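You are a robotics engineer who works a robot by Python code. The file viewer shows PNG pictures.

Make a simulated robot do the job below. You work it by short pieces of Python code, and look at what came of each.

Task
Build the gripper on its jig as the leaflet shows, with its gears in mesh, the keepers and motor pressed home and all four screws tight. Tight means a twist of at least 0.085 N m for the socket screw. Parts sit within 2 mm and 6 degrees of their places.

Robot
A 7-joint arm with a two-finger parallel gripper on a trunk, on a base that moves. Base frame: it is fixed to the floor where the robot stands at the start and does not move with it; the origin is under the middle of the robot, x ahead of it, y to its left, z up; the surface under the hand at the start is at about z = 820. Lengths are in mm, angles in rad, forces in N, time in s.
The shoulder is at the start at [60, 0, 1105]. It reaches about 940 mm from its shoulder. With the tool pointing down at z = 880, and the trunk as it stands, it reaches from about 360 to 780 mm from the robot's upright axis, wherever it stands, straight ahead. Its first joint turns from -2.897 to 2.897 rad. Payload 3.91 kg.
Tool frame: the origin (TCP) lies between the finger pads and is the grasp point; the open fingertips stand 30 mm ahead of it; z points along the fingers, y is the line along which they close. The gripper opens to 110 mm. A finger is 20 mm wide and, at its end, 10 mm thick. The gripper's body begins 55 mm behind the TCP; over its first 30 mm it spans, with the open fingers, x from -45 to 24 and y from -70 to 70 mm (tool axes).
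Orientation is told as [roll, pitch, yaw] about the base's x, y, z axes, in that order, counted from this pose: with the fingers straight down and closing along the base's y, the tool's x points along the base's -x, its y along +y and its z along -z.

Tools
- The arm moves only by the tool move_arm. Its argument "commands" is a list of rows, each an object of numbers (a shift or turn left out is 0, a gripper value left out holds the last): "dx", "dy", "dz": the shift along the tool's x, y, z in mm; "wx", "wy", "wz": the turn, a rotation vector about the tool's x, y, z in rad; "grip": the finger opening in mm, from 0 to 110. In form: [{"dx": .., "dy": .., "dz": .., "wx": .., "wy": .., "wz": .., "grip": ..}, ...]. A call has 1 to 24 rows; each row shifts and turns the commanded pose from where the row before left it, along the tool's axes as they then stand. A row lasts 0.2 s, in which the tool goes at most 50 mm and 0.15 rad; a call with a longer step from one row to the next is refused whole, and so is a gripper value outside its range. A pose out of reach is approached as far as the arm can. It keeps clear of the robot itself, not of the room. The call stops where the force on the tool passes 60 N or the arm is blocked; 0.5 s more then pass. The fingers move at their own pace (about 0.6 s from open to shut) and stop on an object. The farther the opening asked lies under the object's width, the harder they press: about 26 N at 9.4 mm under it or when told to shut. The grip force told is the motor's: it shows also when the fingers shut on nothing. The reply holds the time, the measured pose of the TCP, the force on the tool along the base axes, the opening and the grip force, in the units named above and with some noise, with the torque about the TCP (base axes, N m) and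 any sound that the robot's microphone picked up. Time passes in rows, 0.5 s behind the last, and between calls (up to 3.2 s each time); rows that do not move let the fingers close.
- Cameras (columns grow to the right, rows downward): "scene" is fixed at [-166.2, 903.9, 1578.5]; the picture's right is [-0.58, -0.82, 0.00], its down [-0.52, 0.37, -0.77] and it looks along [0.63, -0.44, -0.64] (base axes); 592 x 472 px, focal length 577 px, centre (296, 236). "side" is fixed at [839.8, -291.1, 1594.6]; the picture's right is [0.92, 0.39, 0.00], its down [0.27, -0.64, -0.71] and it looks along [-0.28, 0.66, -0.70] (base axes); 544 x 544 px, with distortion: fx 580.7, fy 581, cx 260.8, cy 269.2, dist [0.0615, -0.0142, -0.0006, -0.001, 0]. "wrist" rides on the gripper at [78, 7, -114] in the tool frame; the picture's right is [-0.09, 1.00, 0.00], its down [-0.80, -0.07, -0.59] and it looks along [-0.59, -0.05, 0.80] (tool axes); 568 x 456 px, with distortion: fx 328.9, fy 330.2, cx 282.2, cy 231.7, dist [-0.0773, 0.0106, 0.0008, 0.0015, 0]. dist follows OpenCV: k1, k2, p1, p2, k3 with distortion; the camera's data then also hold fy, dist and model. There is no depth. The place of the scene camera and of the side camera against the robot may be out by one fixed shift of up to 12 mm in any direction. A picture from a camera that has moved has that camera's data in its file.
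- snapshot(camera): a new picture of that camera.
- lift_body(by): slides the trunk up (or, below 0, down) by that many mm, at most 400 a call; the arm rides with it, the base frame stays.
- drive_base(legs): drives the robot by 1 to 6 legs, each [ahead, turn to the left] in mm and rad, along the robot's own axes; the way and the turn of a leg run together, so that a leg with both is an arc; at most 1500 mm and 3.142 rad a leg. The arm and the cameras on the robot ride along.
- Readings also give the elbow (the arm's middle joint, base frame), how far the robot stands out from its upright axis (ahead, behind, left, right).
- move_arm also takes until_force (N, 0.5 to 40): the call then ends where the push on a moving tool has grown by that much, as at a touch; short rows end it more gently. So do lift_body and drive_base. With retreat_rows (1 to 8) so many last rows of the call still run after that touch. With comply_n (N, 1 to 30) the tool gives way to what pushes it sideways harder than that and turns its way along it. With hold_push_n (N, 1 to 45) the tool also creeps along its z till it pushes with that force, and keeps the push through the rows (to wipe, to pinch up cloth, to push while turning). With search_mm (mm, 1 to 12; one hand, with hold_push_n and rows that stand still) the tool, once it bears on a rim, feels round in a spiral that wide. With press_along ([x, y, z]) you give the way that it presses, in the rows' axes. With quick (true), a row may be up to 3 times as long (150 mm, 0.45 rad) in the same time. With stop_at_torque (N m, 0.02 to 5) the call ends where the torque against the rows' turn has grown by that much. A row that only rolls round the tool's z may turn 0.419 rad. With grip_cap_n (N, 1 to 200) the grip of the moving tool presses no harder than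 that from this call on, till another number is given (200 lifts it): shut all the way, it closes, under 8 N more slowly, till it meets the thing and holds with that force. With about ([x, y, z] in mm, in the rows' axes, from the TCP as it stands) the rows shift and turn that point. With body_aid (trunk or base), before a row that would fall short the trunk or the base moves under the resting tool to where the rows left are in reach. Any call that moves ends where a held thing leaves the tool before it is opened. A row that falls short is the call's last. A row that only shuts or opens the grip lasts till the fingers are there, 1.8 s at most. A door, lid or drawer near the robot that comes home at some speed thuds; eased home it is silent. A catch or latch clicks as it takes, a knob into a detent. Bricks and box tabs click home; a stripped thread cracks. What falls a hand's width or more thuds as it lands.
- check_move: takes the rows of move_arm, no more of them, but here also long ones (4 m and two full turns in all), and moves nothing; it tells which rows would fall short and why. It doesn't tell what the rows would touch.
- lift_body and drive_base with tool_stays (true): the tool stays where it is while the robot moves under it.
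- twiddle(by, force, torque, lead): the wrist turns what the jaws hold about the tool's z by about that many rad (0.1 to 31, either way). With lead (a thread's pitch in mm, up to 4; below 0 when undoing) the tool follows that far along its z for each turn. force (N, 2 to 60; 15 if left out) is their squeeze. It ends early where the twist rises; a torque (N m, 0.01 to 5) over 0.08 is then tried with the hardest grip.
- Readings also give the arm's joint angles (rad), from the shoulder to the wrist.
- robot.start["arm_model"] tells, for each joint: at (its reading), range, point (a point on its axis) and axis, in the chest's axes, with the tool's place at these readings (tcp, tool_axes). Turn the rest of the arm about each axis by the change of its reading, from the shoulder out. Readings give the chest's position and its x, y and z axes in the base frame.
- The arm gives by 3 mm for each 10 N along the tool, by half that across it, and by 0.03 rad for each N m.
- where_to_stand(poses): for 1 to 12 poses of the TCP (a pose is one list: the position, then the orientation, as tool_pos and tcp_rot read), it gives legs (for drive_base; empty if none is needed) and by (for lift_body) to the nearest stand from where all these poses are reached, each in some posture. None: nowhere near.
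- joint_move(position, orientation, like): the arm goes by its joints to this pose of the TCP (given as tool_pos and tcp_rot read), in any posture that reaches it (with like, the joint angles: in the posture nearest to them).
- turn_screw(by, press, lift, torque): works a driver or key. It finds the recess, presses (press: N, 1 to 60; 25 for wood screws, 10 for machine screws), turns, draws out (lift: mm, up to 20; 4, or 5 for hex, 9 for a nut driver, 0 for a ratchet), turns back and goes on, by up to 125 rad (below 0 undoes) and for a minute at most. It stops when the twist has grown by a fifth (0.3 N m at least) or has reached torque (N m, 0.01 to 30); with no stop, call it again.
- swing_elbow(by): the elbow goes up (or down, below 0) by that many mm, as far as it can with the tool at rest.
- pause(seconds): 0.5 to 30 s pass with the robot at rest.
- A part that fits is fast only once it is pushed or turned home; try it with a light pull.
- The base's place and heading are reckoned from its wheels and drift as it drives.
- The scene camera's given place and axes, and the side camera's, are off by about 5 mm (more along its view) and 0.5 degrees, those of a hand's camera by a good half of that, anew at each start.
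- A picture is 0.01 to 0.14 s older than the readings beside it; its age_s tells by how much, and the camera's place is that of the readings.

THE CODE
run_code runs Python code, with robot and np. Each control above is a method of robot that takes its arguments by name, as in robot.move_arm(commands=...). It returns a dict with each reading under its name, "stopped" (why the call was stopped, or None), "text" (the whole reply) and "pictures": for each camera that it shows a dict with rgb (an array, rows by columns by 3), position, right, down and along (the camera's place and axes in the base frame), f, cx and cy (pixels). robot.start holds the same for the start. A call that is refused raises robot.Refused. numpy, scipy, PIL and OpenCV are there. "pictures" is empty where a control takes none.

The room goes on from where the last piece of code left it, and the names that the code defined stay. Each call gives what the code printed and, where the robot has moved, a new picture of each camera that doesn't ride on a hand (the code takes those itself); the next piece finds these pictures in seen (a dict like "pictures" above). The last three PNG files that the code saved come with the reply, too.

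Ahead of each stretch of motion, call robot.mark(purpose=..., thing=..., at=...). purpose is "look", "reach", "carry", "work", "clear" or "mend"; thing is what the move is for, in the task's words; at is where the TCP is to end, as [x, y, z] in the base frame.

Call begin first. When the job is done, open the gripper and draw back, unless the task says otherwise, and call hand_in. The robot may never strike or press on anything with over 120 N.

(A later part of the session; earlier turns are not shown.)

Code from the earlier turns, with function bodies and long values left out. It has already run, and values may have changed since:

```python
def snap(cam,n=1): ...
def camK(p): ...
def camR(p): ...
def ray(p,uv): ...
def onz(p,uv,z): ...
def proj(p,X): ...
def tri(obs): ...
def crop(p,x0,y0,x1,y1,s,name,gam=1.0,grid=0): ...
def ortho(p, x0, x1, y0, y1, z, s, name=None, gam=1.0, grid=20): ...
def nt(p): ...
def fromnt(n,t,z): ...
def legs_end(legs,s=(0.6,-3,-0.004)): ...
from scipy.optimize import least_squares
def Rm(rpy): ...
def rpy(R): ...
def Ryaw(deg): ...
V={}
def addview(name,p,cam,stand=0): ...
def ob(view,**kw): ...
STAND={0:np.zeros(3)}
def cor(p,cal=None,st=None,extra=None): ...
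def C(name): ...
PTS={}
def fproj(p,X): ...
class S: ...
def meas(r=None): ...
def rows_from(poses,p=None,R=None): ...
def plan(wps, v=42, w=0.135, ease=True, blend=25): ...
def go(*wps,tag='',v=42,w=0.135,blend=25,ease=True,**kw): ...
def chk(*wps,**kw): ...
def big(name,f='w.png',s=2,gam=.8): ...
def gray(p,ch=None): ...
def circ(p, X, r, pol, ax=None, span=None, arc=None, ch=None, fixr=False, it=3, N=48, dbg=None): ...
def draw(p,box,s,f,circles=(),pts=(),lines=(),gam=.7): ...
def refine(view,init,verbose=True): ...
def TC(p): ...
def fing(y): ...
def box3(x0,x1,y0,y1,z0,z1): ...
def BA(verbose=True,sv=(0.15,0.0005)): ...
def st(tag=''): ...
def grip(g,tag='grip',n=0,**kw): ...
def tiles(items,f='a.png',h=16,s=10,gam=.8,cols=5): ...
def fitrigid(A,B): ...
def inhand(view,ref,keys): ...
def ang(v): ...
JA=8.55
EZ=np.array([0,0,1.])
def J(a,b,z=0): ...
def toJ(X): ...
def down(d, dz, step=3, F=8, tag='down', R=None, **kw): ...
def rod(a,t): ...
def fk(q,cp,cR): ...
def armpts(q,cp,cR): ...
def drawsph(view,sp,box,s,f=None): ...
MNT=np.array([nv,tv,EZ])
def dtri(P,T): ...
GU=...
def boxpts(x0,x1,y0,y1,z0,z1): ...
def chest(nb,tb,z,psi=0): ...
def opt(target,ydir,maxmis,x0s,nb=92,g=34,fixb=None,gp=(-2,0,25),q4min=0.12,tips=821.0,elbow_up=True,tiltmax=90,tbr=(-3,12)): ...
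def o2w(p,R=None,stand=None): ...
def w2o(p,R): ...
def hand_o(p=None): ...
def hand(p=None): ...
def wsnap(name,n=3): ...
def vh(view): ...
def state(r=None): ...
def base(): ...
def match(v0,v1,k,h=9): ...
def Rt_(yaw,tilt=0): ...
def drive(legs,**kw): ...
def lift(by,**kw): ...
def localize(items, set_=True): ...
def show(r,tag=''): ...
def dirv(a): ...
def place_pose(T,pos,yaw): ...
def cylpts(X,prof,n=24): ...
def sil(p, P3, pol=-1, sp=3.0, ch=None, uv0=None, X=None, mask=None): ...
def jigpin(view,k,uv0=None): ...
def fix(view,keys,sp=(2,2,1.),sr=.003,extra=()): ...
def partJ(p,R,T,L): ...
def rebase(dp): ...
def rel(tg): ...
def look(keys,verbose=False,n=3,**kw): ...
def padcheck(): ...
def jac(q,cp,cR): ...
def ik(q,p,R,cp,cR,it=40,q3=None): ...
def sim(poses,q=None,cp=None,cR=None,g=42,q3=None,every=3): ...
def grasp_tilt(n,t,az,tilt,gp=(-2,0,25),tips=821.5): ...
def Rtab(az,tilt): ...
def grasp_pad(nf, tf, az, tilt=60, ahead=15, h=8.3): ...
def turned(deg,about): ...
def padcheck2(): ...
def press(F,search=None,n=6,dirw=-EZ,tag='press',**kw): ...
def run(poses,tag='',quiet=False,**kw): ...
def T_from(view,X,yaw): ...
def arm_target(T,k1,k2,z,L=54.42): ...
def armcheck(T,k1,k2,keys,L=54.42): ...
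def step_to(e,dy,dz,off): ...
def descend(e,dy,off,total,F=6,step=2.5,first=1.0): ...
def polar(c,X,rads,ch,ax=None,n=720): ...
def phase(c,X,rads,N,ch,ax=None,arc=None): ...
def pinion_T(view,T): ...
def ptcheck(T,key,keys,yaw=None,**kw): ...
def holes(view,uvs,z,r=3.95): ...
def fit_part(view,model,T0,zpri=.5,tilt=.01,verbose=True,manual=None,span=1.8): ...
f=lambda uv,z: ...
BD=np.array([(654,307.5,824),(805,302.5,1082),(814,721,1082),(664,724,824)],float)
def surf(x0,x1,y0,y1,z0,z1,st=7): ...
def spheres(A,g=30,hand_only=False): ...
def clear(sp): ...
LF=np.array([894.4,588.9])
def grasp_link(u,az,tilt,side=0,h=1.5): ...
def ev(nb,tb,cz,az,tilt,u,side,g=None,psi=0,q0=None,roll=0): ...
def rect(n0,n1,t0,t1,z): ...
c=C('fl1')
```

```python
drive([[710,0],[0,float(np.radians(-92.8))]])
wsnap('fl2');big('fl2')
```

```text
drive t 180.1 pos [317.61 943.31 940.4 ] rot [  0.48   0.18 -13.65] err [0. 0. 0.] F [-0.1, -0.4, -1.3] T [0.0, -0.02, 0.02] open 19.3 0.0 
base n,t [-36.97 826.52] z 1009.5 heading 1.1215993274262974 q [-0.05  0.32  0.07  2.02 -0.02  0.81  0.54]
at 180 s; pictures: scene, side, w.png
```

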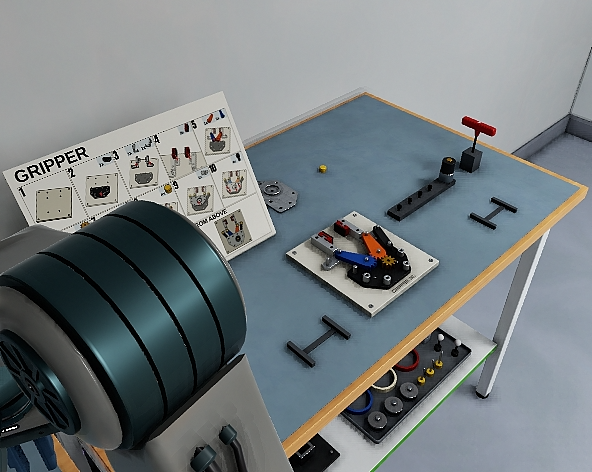

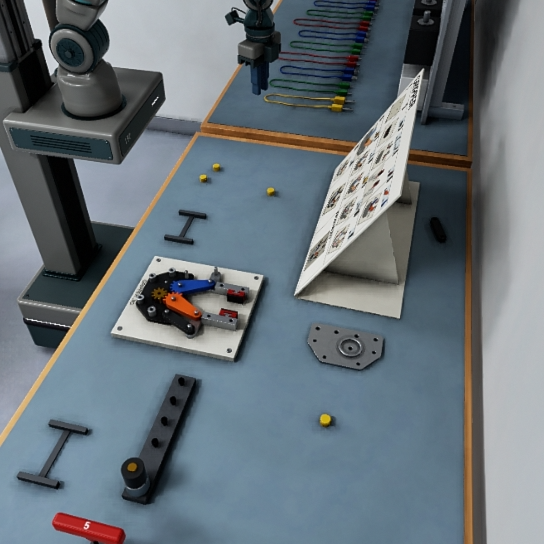

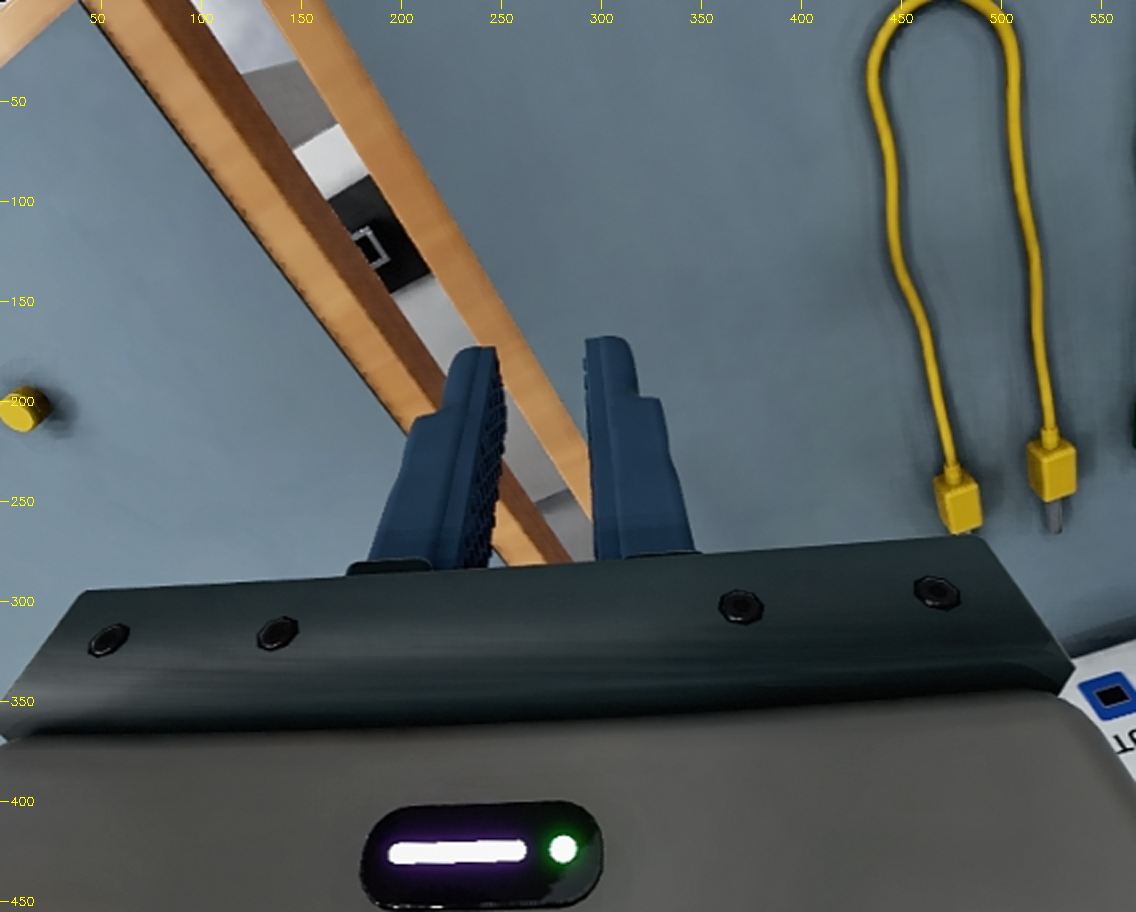

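```python
c=C('fl2');cs=C('sideL');cn=C('sceneL')
print('front edge',nt(onz(c,(0,33),820)),nt(onz(c,(40,0),820)),nt(onz(c,(0,1),820)),nt(onz(c,(22,0),820)))
print('left inner edge',[nt(onz(c,uv,820)) for uv in[(40,0),(120,108),(203,217)]])
print('left outer edge',[nt(onz(c,uv,820)) for uv in[(71,0),(145,104),(217,205)]])
print('keeper',nt(onz(c,(8,207),831)))
crop(V['sideL'],185,120,295,205,9,'a.png',.8,10)
crop(V['sceneL'],170,325,280,435,8,'b.png',.8,10)
crop(V['fl2'],0,180,50,230,12,'c.png',.8,10)
print([k for k in PTS if k[0] in 'kc'])
```

```text
front edge [317.79 761.71] [318.83 798.72] [306.12 776.41] [313.   788.93]
left inner edge [array([318.83, 798.72]), array([392.81, 798.04]), array([494.78, 797.43])]
left outer edge [array([328.67, 815.4 ]), array([399.2 , 815.29]), array([490.4 , 814.46])]
keeper [405.96 665.92]
['key', 'k1', 'c_1', 'c_2', 'c_3', 'c_4', 'c_s1', 'c_s2', 'c_s3']
at 180 s; pictures: a.png, b.png, c.png
```

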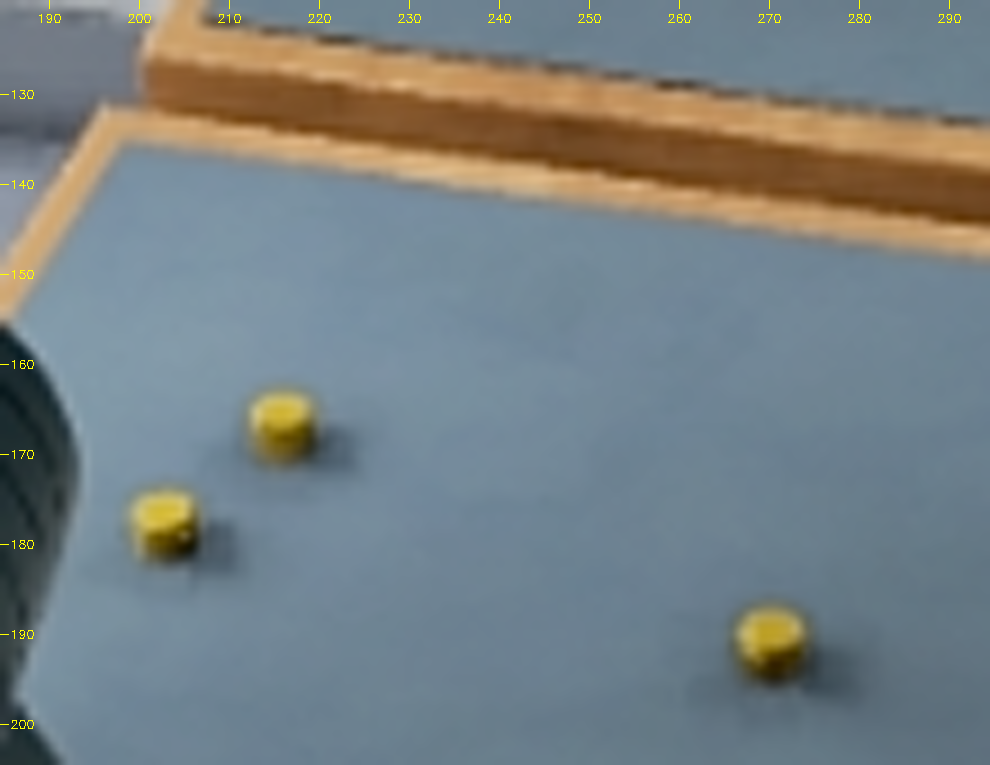

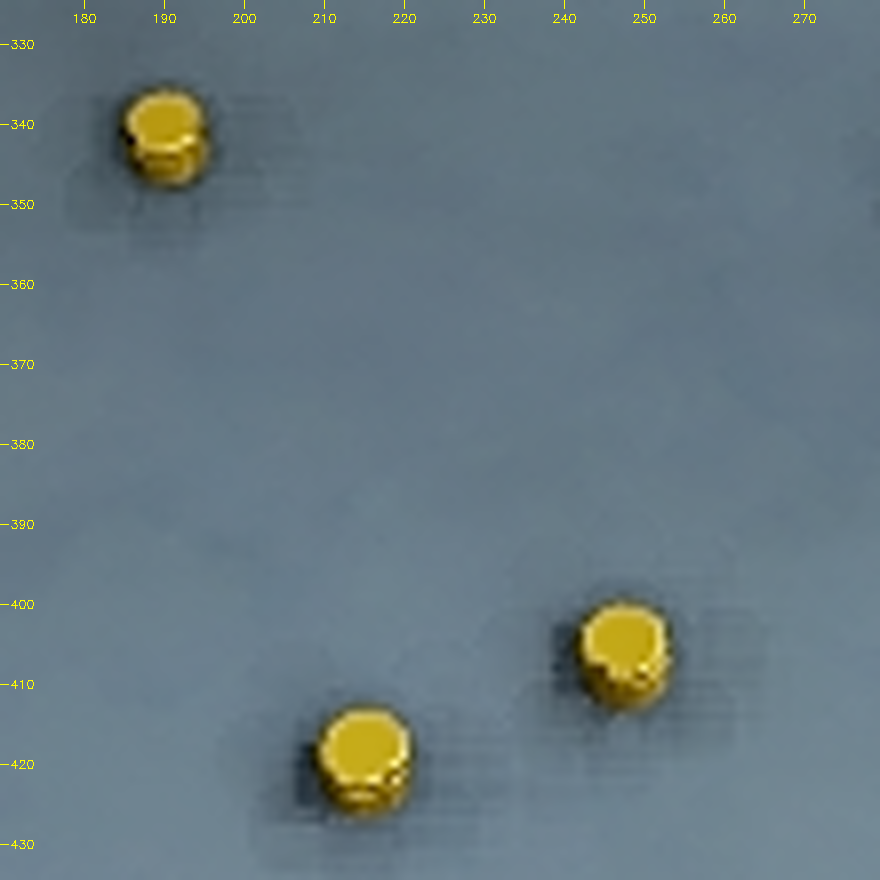

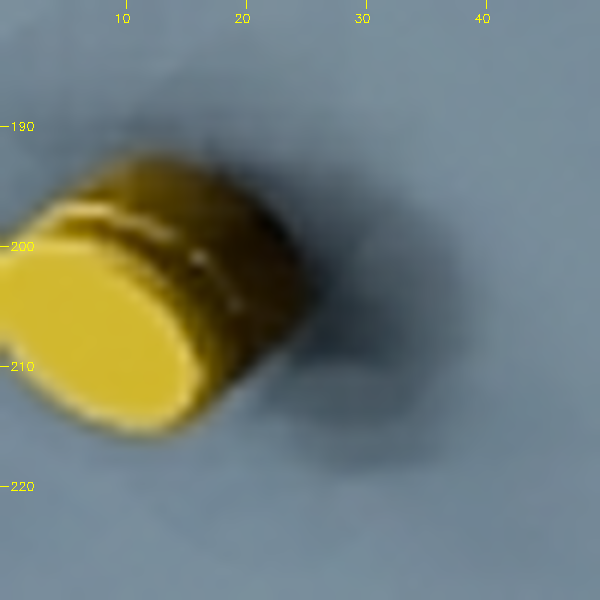

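```python
for k,a,b in(('k2',(215.9,165.6),(215.1,417.6)),('k3',(202.8,176.5),(247.5,404.4)),('k4',(270.3,189.4),(190.0,339.6))):
    X,r=tri([(cs,a),(cn,b)]);print(k,nt(X),X[2],r,'side only',nt(onz(cs,a,831)),'scene only',nt(onz(cn,b,831)));PTS[k]=X
print('inner corner',nt(onz(cs,(198.4,135.3),820)),'outer',nt(onz(cs,(196,131.2),820)))
print('inner left',nt(onz(cs,(290,147.9),820)),'outer',nt(onz(cs,(290,144.1),820)))
print('wrist keeper',[nt(onz(c,(7,207.4),z)) for z in(830,832,834)])
print(PTS['k1'])
crop(V['fl2'],0,0,110,70,9,'c.png',.8,10)
```

```text
k2 [391.15 662.19] 827.9656055134651 [array([-0.04,  0.02]), array([-0.06, -0.02])] side only [392.74 658.06] scene only [389.31 663.19]
k3 [375.66 613.48] 828.0938032024884 [array([ 0.03, -0.01]), array([0.04, 0.02])] side only [377.13 609.57] scene only [374.1  614.69]
k4 [536.02 602.75] 829.2137594328337 [array([-0.07,  0.04]), array([-0.09, -0.04])] side only [536.69 600.57] scene only [534.45 603.46]
inner corner [304.62 788.65] outer [292.52 805.42]
inner left [539.45 790.05] outer [535.78 806.56]
wrist keeper [array([405.87, 663.59]), array([405.7 , 665.97]), array([405.53, 668.34])]
[734.74 177.16 830.73]
at 180 s; pictures: c.png
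```

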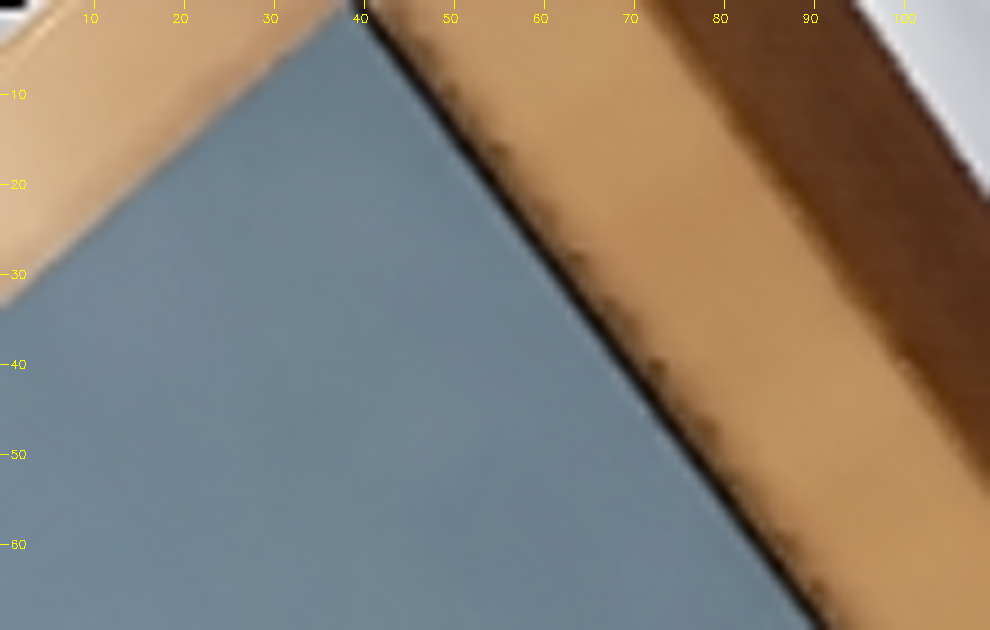

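```python
def restand(f,show_=True):
    s0=STAND[S.stand].copy();s=least_squares(f,s0,x_scale=[1,1,.003]);print(s0*[1,1,1e3],'->',s.x*[1,1,1e3],s.fun.round(1))
    po,Ro=w2o(S.p,S.R);STAND[S.stand]=s.x;S.p,S.R=o2w(po,Ro);base()
def f(x):
    c=cor(V['fl2'],st=x)
    return np.r_[nt(onz(c,(7,207.4),831))-[391.2,661.5],nt(onz(c,(38.5,-.3),820))-[304.6,789.5],nt(onz(c,(203,217),820))[1]-790,nt(onz(c,(0,33.5),820))[0]-304.6]
restand(f)
c=C('fl1');print(nt(onz(c,(187,144),0)))
```

```text
[-2.2  -1.29  1.22] -> [-14.63  -9.62   1.88] [ 0.8 -3.1 -0.3  2.1  1.1 -0.5]
base n,t [-50.89 819.81] z 1009.5 heading 1.1592513913710434 q [-0.05  0.32  0.07  2.02 -0.02  0.81  0.54]
[343.49 779.73]
at 180 s; pictures: none, as the robot has not moved
```

```python
drive([[127,-0.018]])
def tipw(n,t,z,az,tilt):
    R=Rtab(az,tilt);return fromnt(n,t,z)-R@np.array([-10,0,30.]),R
WP=[tipw(700,830,905,-75,18)+(46,),tipw(868,735,875,-58,52)+(None,),tipw(893,672,850,-72,60)+(None,)]
ps=plan(WP,v=40,w=.14,blend=40);print(len(ps));qq=sim(ps,g=46,every=2)
```

```text
drive t 181.6 pos [433.43 945.65 940.2 ] rot [  0.39   0.26 -14.77] err [0. 0. 0.] F [-0.2, -0.3, -0.5] T [-0.01, 0.01, 0.01] open 19.3 0.0 
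base n,t [ 77.96 819.49] z 1010.0 heading -0.05875050819189909 q [-0.05  0.32  0.07  2.01 -0.02  0.81  0.54]
24
0 [574. 869. 940.] e 0.0 {'board': 164, 'gus': 245, 'wall': 359} low 995 q [-0.05  0.33  0.08  1.99 -0.03  0.83  0.48] el [ 298.  830. 1357.]
2 [590. 864. 940.] e 0.0 {'board': 145, 'gus': 225, 'wall': 338} low 991 q [-0.02  0.38  0.12  1.92 -0.1   0.89  0.25] el [ 315.  827. 1348.]
4 [606. 859. 939.] e 0.0 {'board': 129, 'gus': 211, 'wall': 318} low 988 q [ 0.    0.43  0.15  1.85 -0.17  0.95  0.03] el [ 331.  825. 1340.]
6 [622. 854. 939.] e 0.0 {'board': 117, 'gus': 204, 'wall': 299} low 985 q [ 0.02  0.47  0.19  1.78 -0.25  0.99 -0.19] el [ 345.  822. 1331.]
8 [638. 849. 938.] e 0.0 {'board': 104, 'gus': 191, 'wall': 283} low 983 q [ 0.04  0.51  0.23  1.73 -0.33  1.02 -0.41] el [ 357.  819. 1323.]
10 [654. 844. 938.] e 0.0 {'board': 94, 'gus': 182, 'wall': 265} low 980 q [ 0.06  0.55  0.26  1.68 -0.41  1.04 -0.64] el [ 367.  816. 1316.]
12 [670. 839. 937.] e 0.0 {'board': 90, 'gus': 178, 'wall': 252} low 978 q [ 0.08  0.58  0.3   1.65 -0.49  1.05 -0.87] el [ 375.  812. 1309.]
14 [687. 834. 937.] e 0.0 {'board': 92, 'gus': 167, 'wall': 242} low 976 q [ 0.1   0.6   0.34  1.62 -0.57  1.04 -1.1 ] el [ 382.  806. 1303.]
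16 [714. 822. 933.] e 0.0 {'board': 72, 'gus': 144, 'wall': 214} low 969 q [ 0.11  0.65  0.35  1.56 -0.67  1.02 -1.31] el [ 396.  803. 1291.]
18 [778. 791. 919.] e 0.0 {'board': 46, 'gus': 116, 'wall': 159} low 938 q [ 0.02  0.77  0.23  1.43 -0.93  0.99 -1.28] el [ 429.  823. 1258.]
20 [843. 756. 904.] e 0.0 {'board': 38, 'gus': 77, 'wall': 97} low 906 q [-0.05  0.91  0.1   1.28 -1.18  0.92 -1.24] el [ 461.  840. 1212.]
22 [880. 705. 880.] e 0.0 {'board': 47, 'gus': 39, 'wall': 61} low 870 q [-0.07  1.14  0.01  0.96 -1.2   1.07 -1.22] el [ 498.  843. 1134.]
23 [887. 692. 874.] e 0.0 {'board': 53, 'gus': 33, 'wall': 54} low 862 q [-0.06  1.21 -0.    0.85 -1.19  1.13 -1.23] el [ 506.  841. 1109.]
at 182 s; pictures: scene, side
```

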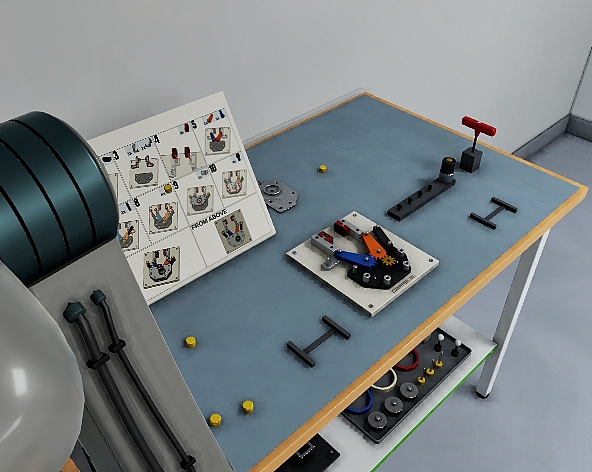

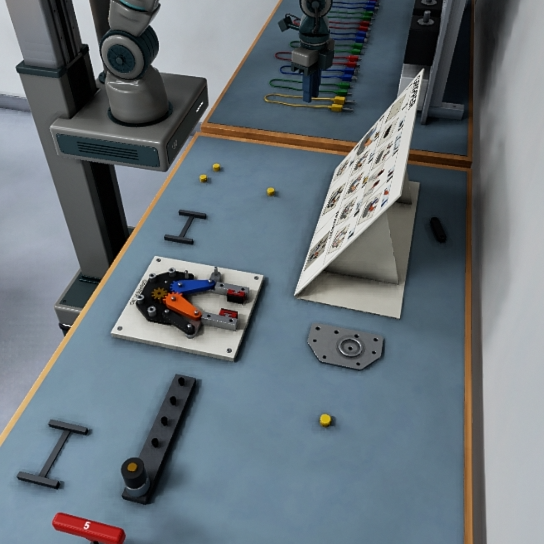

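```python
WP=[tipw(700,830,905,-75,18)+(46,),tipw(868,735,875,-58,52)+(None,)]
go(*WP,v=36,w=.14,blend=40);base()
wsnap('lk1');big('lk1')
```

```text
t 186.7 pos [738.85 866.87 902.84] rot [ -0.25  52.   130.23] err [ 1.13 -2.29  1.49] F [-0.8, 0.2, -0.3] T [0.04, -0.02, 0.01] open 46.6 0.0 
base n,t [ 77.56 819.55] z 1010.0 heading -0.012568504780702483 q [-0.08  0.95  0.04  1.24 -1.2   0.9  -1.25]
at 187 s; pictures: scene, side, w.png
```

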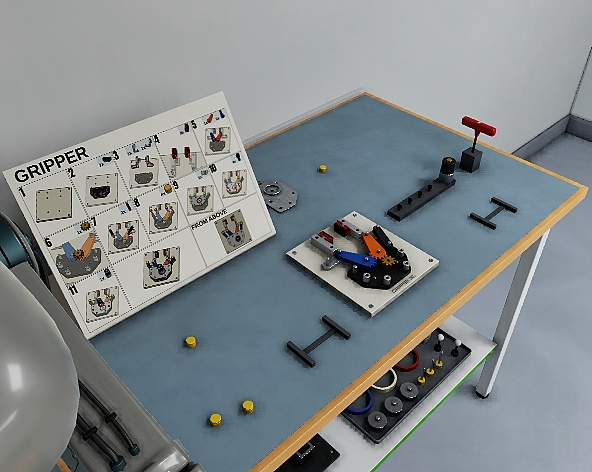

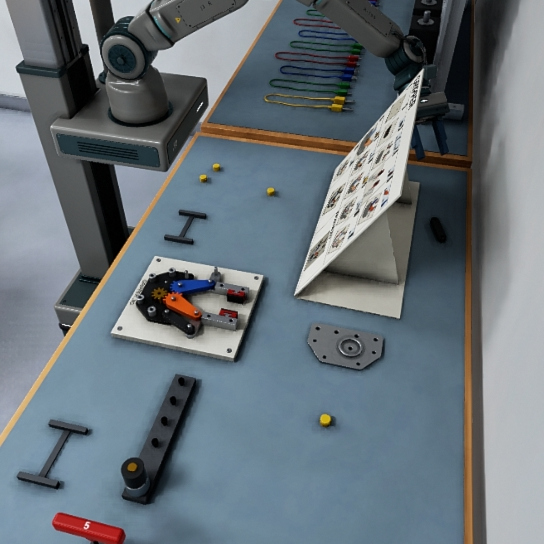

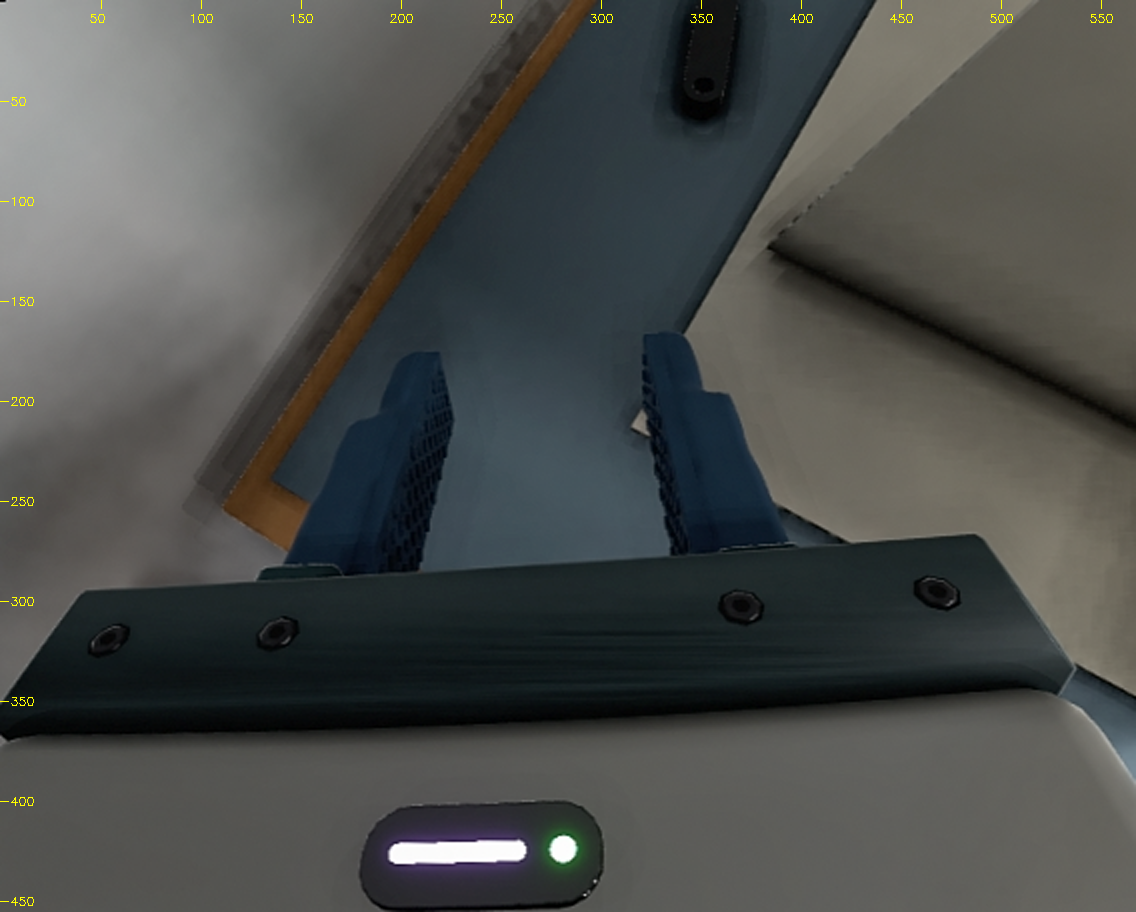

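```python
c=C('lk1')
crop(V['lk1'],320,0,400,70,12,'a.png',.45,10)
crop(V['lk1'],300,0,568,240,4,'b.png',.6,20)
for nm,uv,z in(('hole',(351.5,42.3),828),('gfoot',(383.5,123),822),('gfoot2',(567,214),822),('plate corner',(315,213),822),('table inner',(136,239.5),820),('table outer',(110,254),820),('outer2',(282,0),820)):print(nm,nt(onz(c,uv,z)))
def ont(c,uv,t):
    v=MNT@ray(c,uv)[0];o=MNT@c['position'];return o+v*(t-o[1])/v[1]
tg=nt(onz(c,(383.5,123),822))[1]
for uv in((383.5,123),(425,86),(460,55),(518,0)):print(ont(c,uv,tg))
```

```text
hole [893.23 574.91]
gfoot [843.47 626.13]
gfoot2 [707.5  631.87]
plate corner [856.06 709.22]
table inner [956.81 782.17]
table outer [967.83 799.63]
outer2 [969.16 549.28]
[843.47 626.13 822.  ]
[828.97 626.13 869.51]
[820.41 626.13 897.41]
[811.2  626.13 931.51]
at 187 s; pictures: a.png, b.png
```

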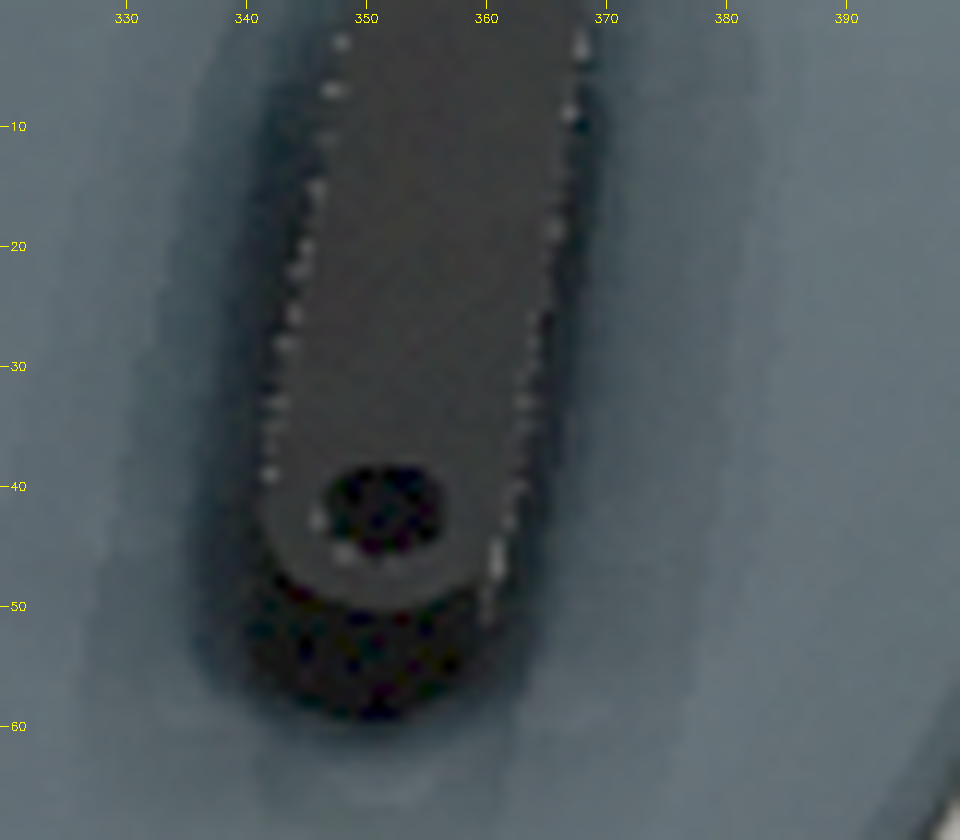

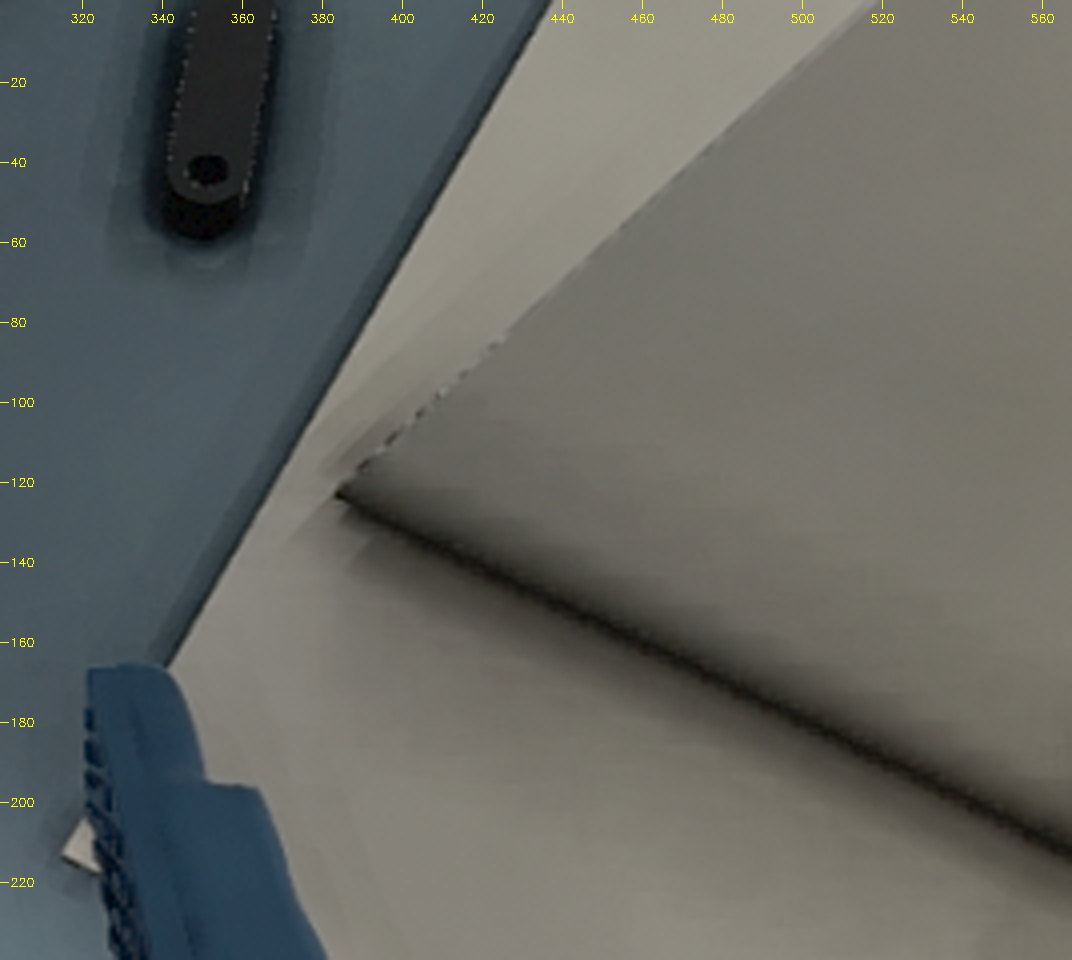

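```python
a1,a2,b1,b2=[nt(onz(c,uv,828)) for uv in((342,39),(348,3),(362,42.7),(368,3))]
print(np.degrees(np.arctan2(*(a2-a1)[::-1])),np.degrees(np.arctan2(*(b2-b1)[::-1])),np.linalg.norm(a1-b1))
BD0,GU0,LF0=BD.copy(),[g.copy() for g in GU],LF.copy()
BD=BD0+[-1,-11,0];GU=[GU0[0]+[-1,-10,0],np.array([[697,632.3,822],[843.5,626.1,822],[782,628.7,1030]])]
LF=nt(onz(c,(351.5,42),828));la=np.radians(-73);lu=np.array([np.cos(la),np.sin(la)])
for az,tilt,u,side in((-76,62,4,10),(-78,62,4,10),(-78,62,6,8),(-76,62,6,12),(-76,60,6,12),(-74,62,6,14),(-79,62,5,6)):print(az,tilt,u,side,ev(77.6,819.5,1010,az,tilt,u,side))
# body corner seen in the picture
tc=TC(V['lk1'])
for uv in((489,267),(537,333),(42,296)):
    v=ray(tc,uv)[0];o=tc['position'];print(uv,o+v*(23-o[0])/v[0])
```

```text
-71.98594658358422 -72.50353218056252 15.672784123221431
-76 62 4 10 {'d': 723, 'e': np.float64(0.0), 'low': np.float64(11.9), 'board': 18.7, 'gus': 2.2, 'wall': 38.7, 'wr': array([855., 770., 941.]), 'q4': np.float64(0.56)}
-78 62 4 10 {'d': 729, 'e': np.float64(0.0), 'low': np.float64(11.9), 'board': 20.4, 'gus': 4.9, 'wall': 36.2, 'wr': array([862., 771., 941.]), 'q4': np.float64(0.43)}
-78 62 6 8 {'d': 728, 'e': np.float64(0.0), 'low': np.float64(11.9), 'board': 18.4, 'gus': 2.7, 'wall': 37.6, 'wr': array([861., 769., 941.]), 'q4': np.float64(0.46)}
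-76 62 6 12 {'d': 725, 'e': np.float64(0.0), 'low': np.float64(11.9), 'board': 17.7, 'gus': 3.2, 'wall': 36.2, 'wr': array([858., 769., 941.]), 'q4': np.float64(0.51)}
-76 60 6 12 {'d': 726, 'e': np.float64(0.0), 'low': np.float64(15.2), 'board': 13.6, 'gus': 3.1, 'wall': 35.6, 'wr': array([859., 764., 948.]), 'q4': np.float64(0.5)}
-74 62 6 14 {'d': 720, 'e': np.float64(0.0), 'low': np.float64(11.9), 'board': 16.5, 'gus': 1.9, 'wall': 35.4, 'wr': array([853., 768., 941.]), 'q4': np.float64(0.59)}
-79 62 5 6 {'d': 729, 'e': np.float64(0.0), 'low': np.float64(11.9), 'board': 19.4, 'gus': 2.5, 'wall': 38.6, 'wr': array([862., 770., 941.]), 'q4': np.float64(0.43)}
(489, 267) [ 23.    54.13 -54.72]
(537, 333) [ 23.   54.4 -72.9]
(42, 296) [ 23.   -53.17 -55.25]
at 187 s; pictures: none, as the robot has not moved
```

```python
la=np.radians(-72.3);lu=np.array([np.cos(la),np.sin(la)])
AZ,TI=-77,62
pg,Rg=grasp_link(4,AZ,TI,13,h=2);bk=-dirv(AZ+JA)
pre=pg+38*bk+[0,0,12]
WP=[(pg+85*bk+[0,0,32]-8*fromnt(1,0,0),Rtab(-70,58),52),(pre,Rg,None)]
ps=plan(WP,v=24,w=.08,blend=25)
sim(ps+plan([(pg,Rg,None)],v=200)[-1:],g=52,every=1)
print(robot.check_move(commands=rows_from(ps+[(pg,Rg,None)]))['text'][:600])
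```

```text
0 [861. 739. 898.] e 0.0 {'board': 48, 'gus': 69, 'wall': 76} low 895 q [-0.08  0.98  0.03  1.2  -1.2   0.92 -1.24] el [ 473.  847. 1191.]
1 [866. 718. 891.] e 0.0 {'board': 40, 'gus': 51, 'wall': 71} low 886 q [-0.07  1.03  0.01  1.14 -1.2   0.95 -1.23] el [ 481.  843. 1175.]
2 [871. 698. 884.] e 0.0 {'board': 37, 'gus': 35, 'wall': 67} low 877 q [-0.06  1.08 -0.01  1.07 -1.19  0.99 -1.22] el [ 489.  839. 1157.]
3 [876. 678. 877.] e 0.0 {'board': 40, 'gus': 22, 'wall': 63} low 868 q [-0.04  1.14 -0.02  0.98 -1.18  1.04 -1.22] el [ 498.  834. 1135.]
4 [883. 659. 869.] e 0.0 {'board': 49, 'gus': 16, 'wall': 57} low 858 q [-0.03  1.21 -0.03  0.87 -1.17  1.08 -1.24] el [ 506.  828. 1109.]
5 [890. 640. 861.] e 0.0 {'board': 59, 'gus': 15, 'wall': 47} low 848 q [-0.01  1.3  -0.04  0.71 -1.15  1.14 -1.28] el [ 514.  821. 1075.]
6 [894. 632. 857.] e 0.0 {'board': 53, 'gus': 15, 'wall': 43} low 843 q [ 0.    1.35 -0.04  0.63 -1.14  1.17 -1.31] el [ 517.  817. 1056.]
7 [902. 595. 845.] e 0.0 {'board': 21, 'gus': 7, 'wall': 34} low 831 q [ 0.06  1.45 -0.03  0.44 -1.13  1.16 -1.41] el [ 519.  795. 1017.]
every row is in reach
at 187 s; pictures: scene, side
```

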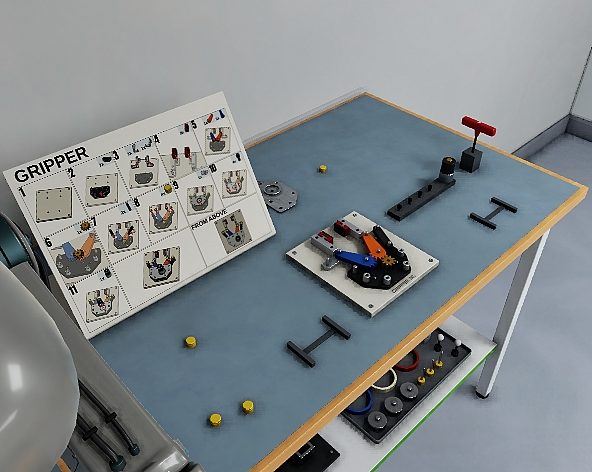

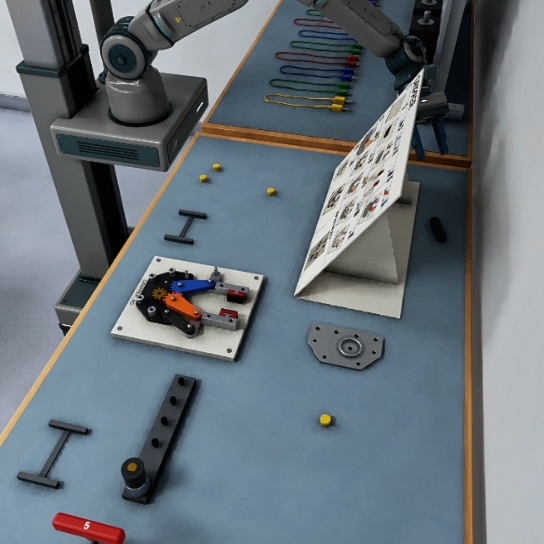

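```python
run(ps,'in');base()
wsnap('lk2',4);big('lk2',gam=.6)
```

```text
in t 188.5 pos [790.33 756.76 858.76] rot [ -0.05  62.12 111.4 ] err [ 0.43 -1.11  1.84] F [-0.6, -0.8, 0.5] T [-0.01, -0.03, 0.01] open 52.5 0.0 
base n,t [ 77.74 821.44] z 1012.7 heading -0.018236239885219163 q [ 0.01  1.35 -0.03  0.63 -1.16  1.17 -1.3 ]
at 188 s; pictures: scene, side, w.png
```

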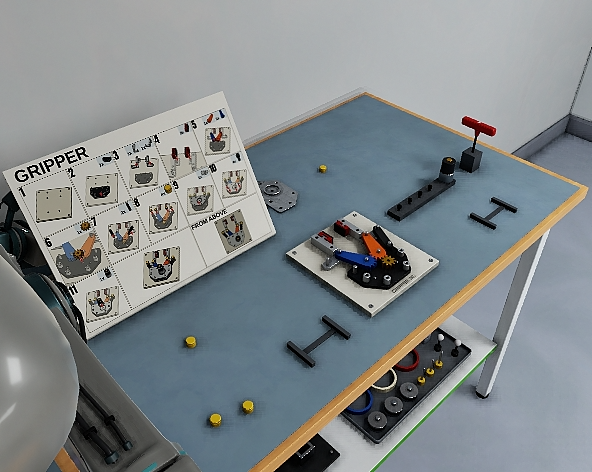

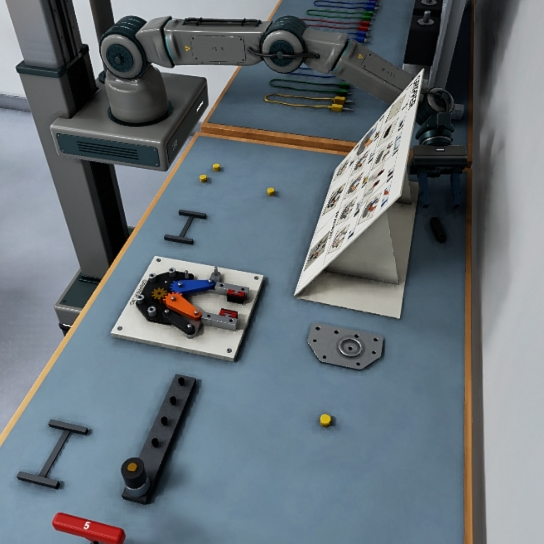

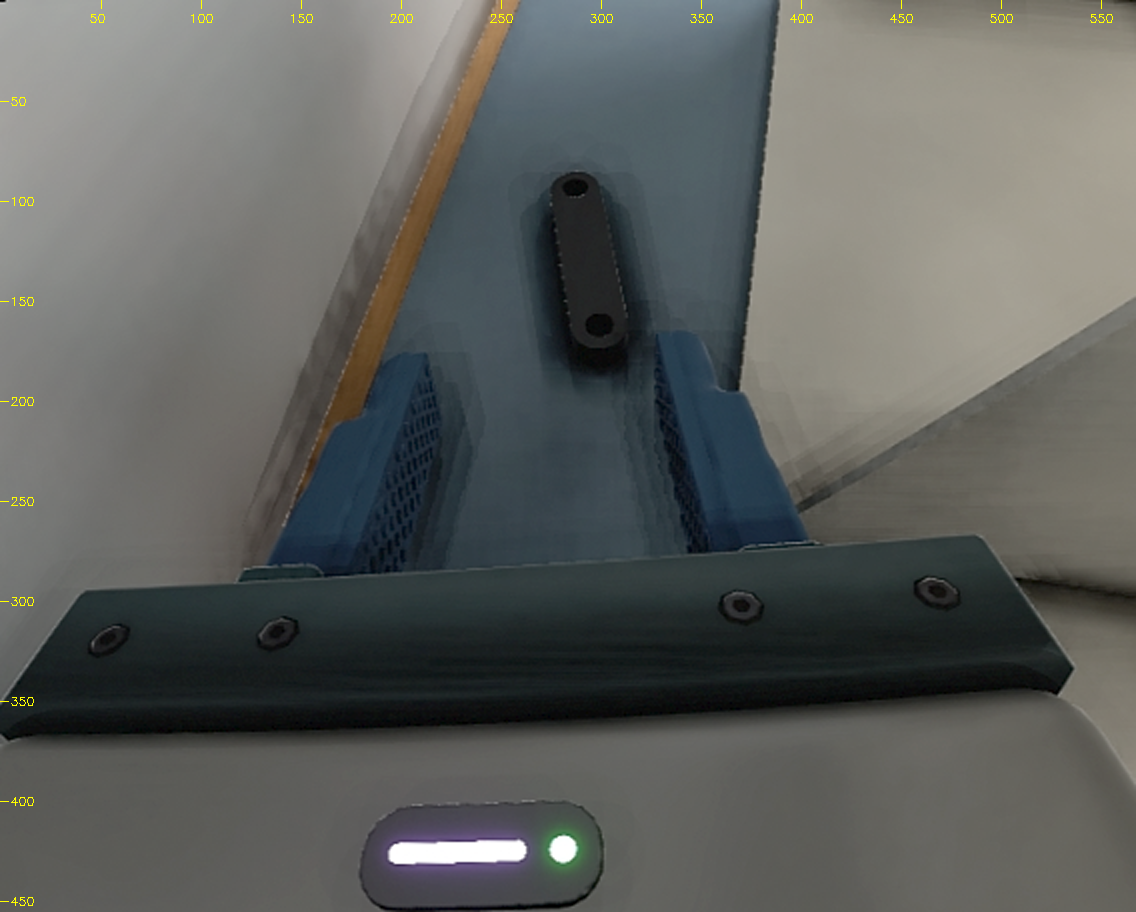

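```python
c2=C('lk2');c1=C('lk1')
for z in(826,828,830):
    A=onz(c2,(299.3,162),z);B=onz(c2,(287.3,93.3),z)
    A,ra,_=circ(c2,A,3.7,-1);B,rb,_=circ(c2,B,3.7,-1);print(z,nt(A),nt(B),np.linalg.norm(A-B),ra,rb)
    if z==828:A8,B8=A,B
X,r=tri([(c2,fproj(c2,A8[None])[0]),(c1,(351.5,42))]);print('tri',nt(X),X[2],r)
print('foot',nt(onz(c2,(510,289),822)),nt(onz(c2,(567,299),822)))
for uv in((400,255),(480,205),(567,152)):print(ont(c2,uv,626.5))
# gusset edge as the meeting line of two picture planes
def pl(c,a,b):
    n=np.cross(ray(c,a)[0],ray(c,b)[0]);n/=np.linalg.norm(n);return n,n@c['position']
n1,d1=pl(c1,(383.5,123),(518,0));n2,d2=pl(c2,(400,255),(567,152))
for z in(822,860,890,920):print(z,nt(np.linalg.solve(np.array([n1,n2,EZ]),[d1,d2,z])))
crop(V['lk2'],380,130,568,320,5,'a.png',.6,20)
```

```text
826 [892.16 573.62] [908.66 520.04] 56.06389843441229 4.123199117160189 4.146138437620158
828 [891.86 575.12] [908.15 522.24] 55.323435775876874 4.068216365615998 4.089477589247838
830 [891.57 576.61] [907.64 524.45] 54.58445459760991 4.013646154171291 4.034023587627238
tri [891.45 579.25] 833.0687601266263 [array([-0.71,  0.46]), array([ 0.59, -0.21])]
foot [781.52 629.66] [754.71 630.68]
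[837.48 626.5  837.06]
[824.2  626.5  885.31]
[815.72 626.5  913.24]
822 [844.26 628.56]
860 [832.93 628.16]
890 [823.99 627.85]
920 [815.04 627.54]
at 188 s; pictures: a.png
```

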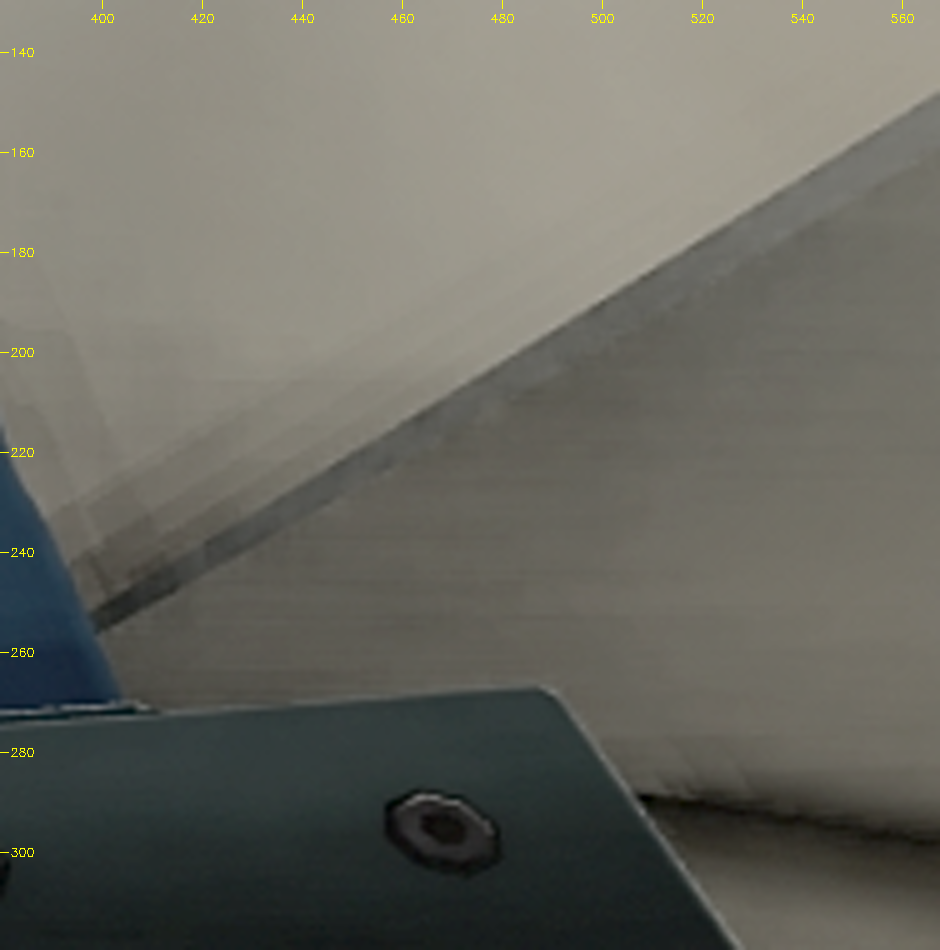

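```python
LF=np.array([891.5,577.3]);la=np.radians(-72.9);lu=np.array([np.cos(la),np.sin(la)])
GU[1]=np.array([[697,633,822],[844.3,628.5,822],[782.2,627,1030]])
pg,Rg=grasp_link(4.5,AZ,TI,13.5,h=4.8)
sim([(pg,Rg,None)],g=52)
tg=rel(pg);p0=S.p.copy()
ps=[(p0+(tg-p0)*s+[0,0,-(tg-p0)[2]*(s-s**1.6)],Rg,None) for s in np.linspace(0,1,9)[1:]]
run(ps,'in',until_force=3);base()
wsnap('lk3',3);big('lk3',gam=.6)
```

```text
0 [901. 597. 848.] e 0.0 {'board': 23, 'gus': 6, 'wall': 36} low 834 q [ 0.06  1.44 -0.02  0.47 -1.15  1.16 -1.39] el [ 519.  797. 1025.]
in t 190.7 pos [802.19 724.73 848.33] rot [ -0.11  62.18 111.44] err [ 0.36 -0.97  2.46] F [0.9, 0.3, -0.1] T [0.0, 0.03, 0.01] open 52.5 0.1 
base n,t [ 77.76 821.54] z 1012.7 heading -0.012568504780702483 q [ 0.06  1.44 -0.03  0.48 -1.14  1.16 -1.38]
at 191 s; pictures: scene, side, w.png
```

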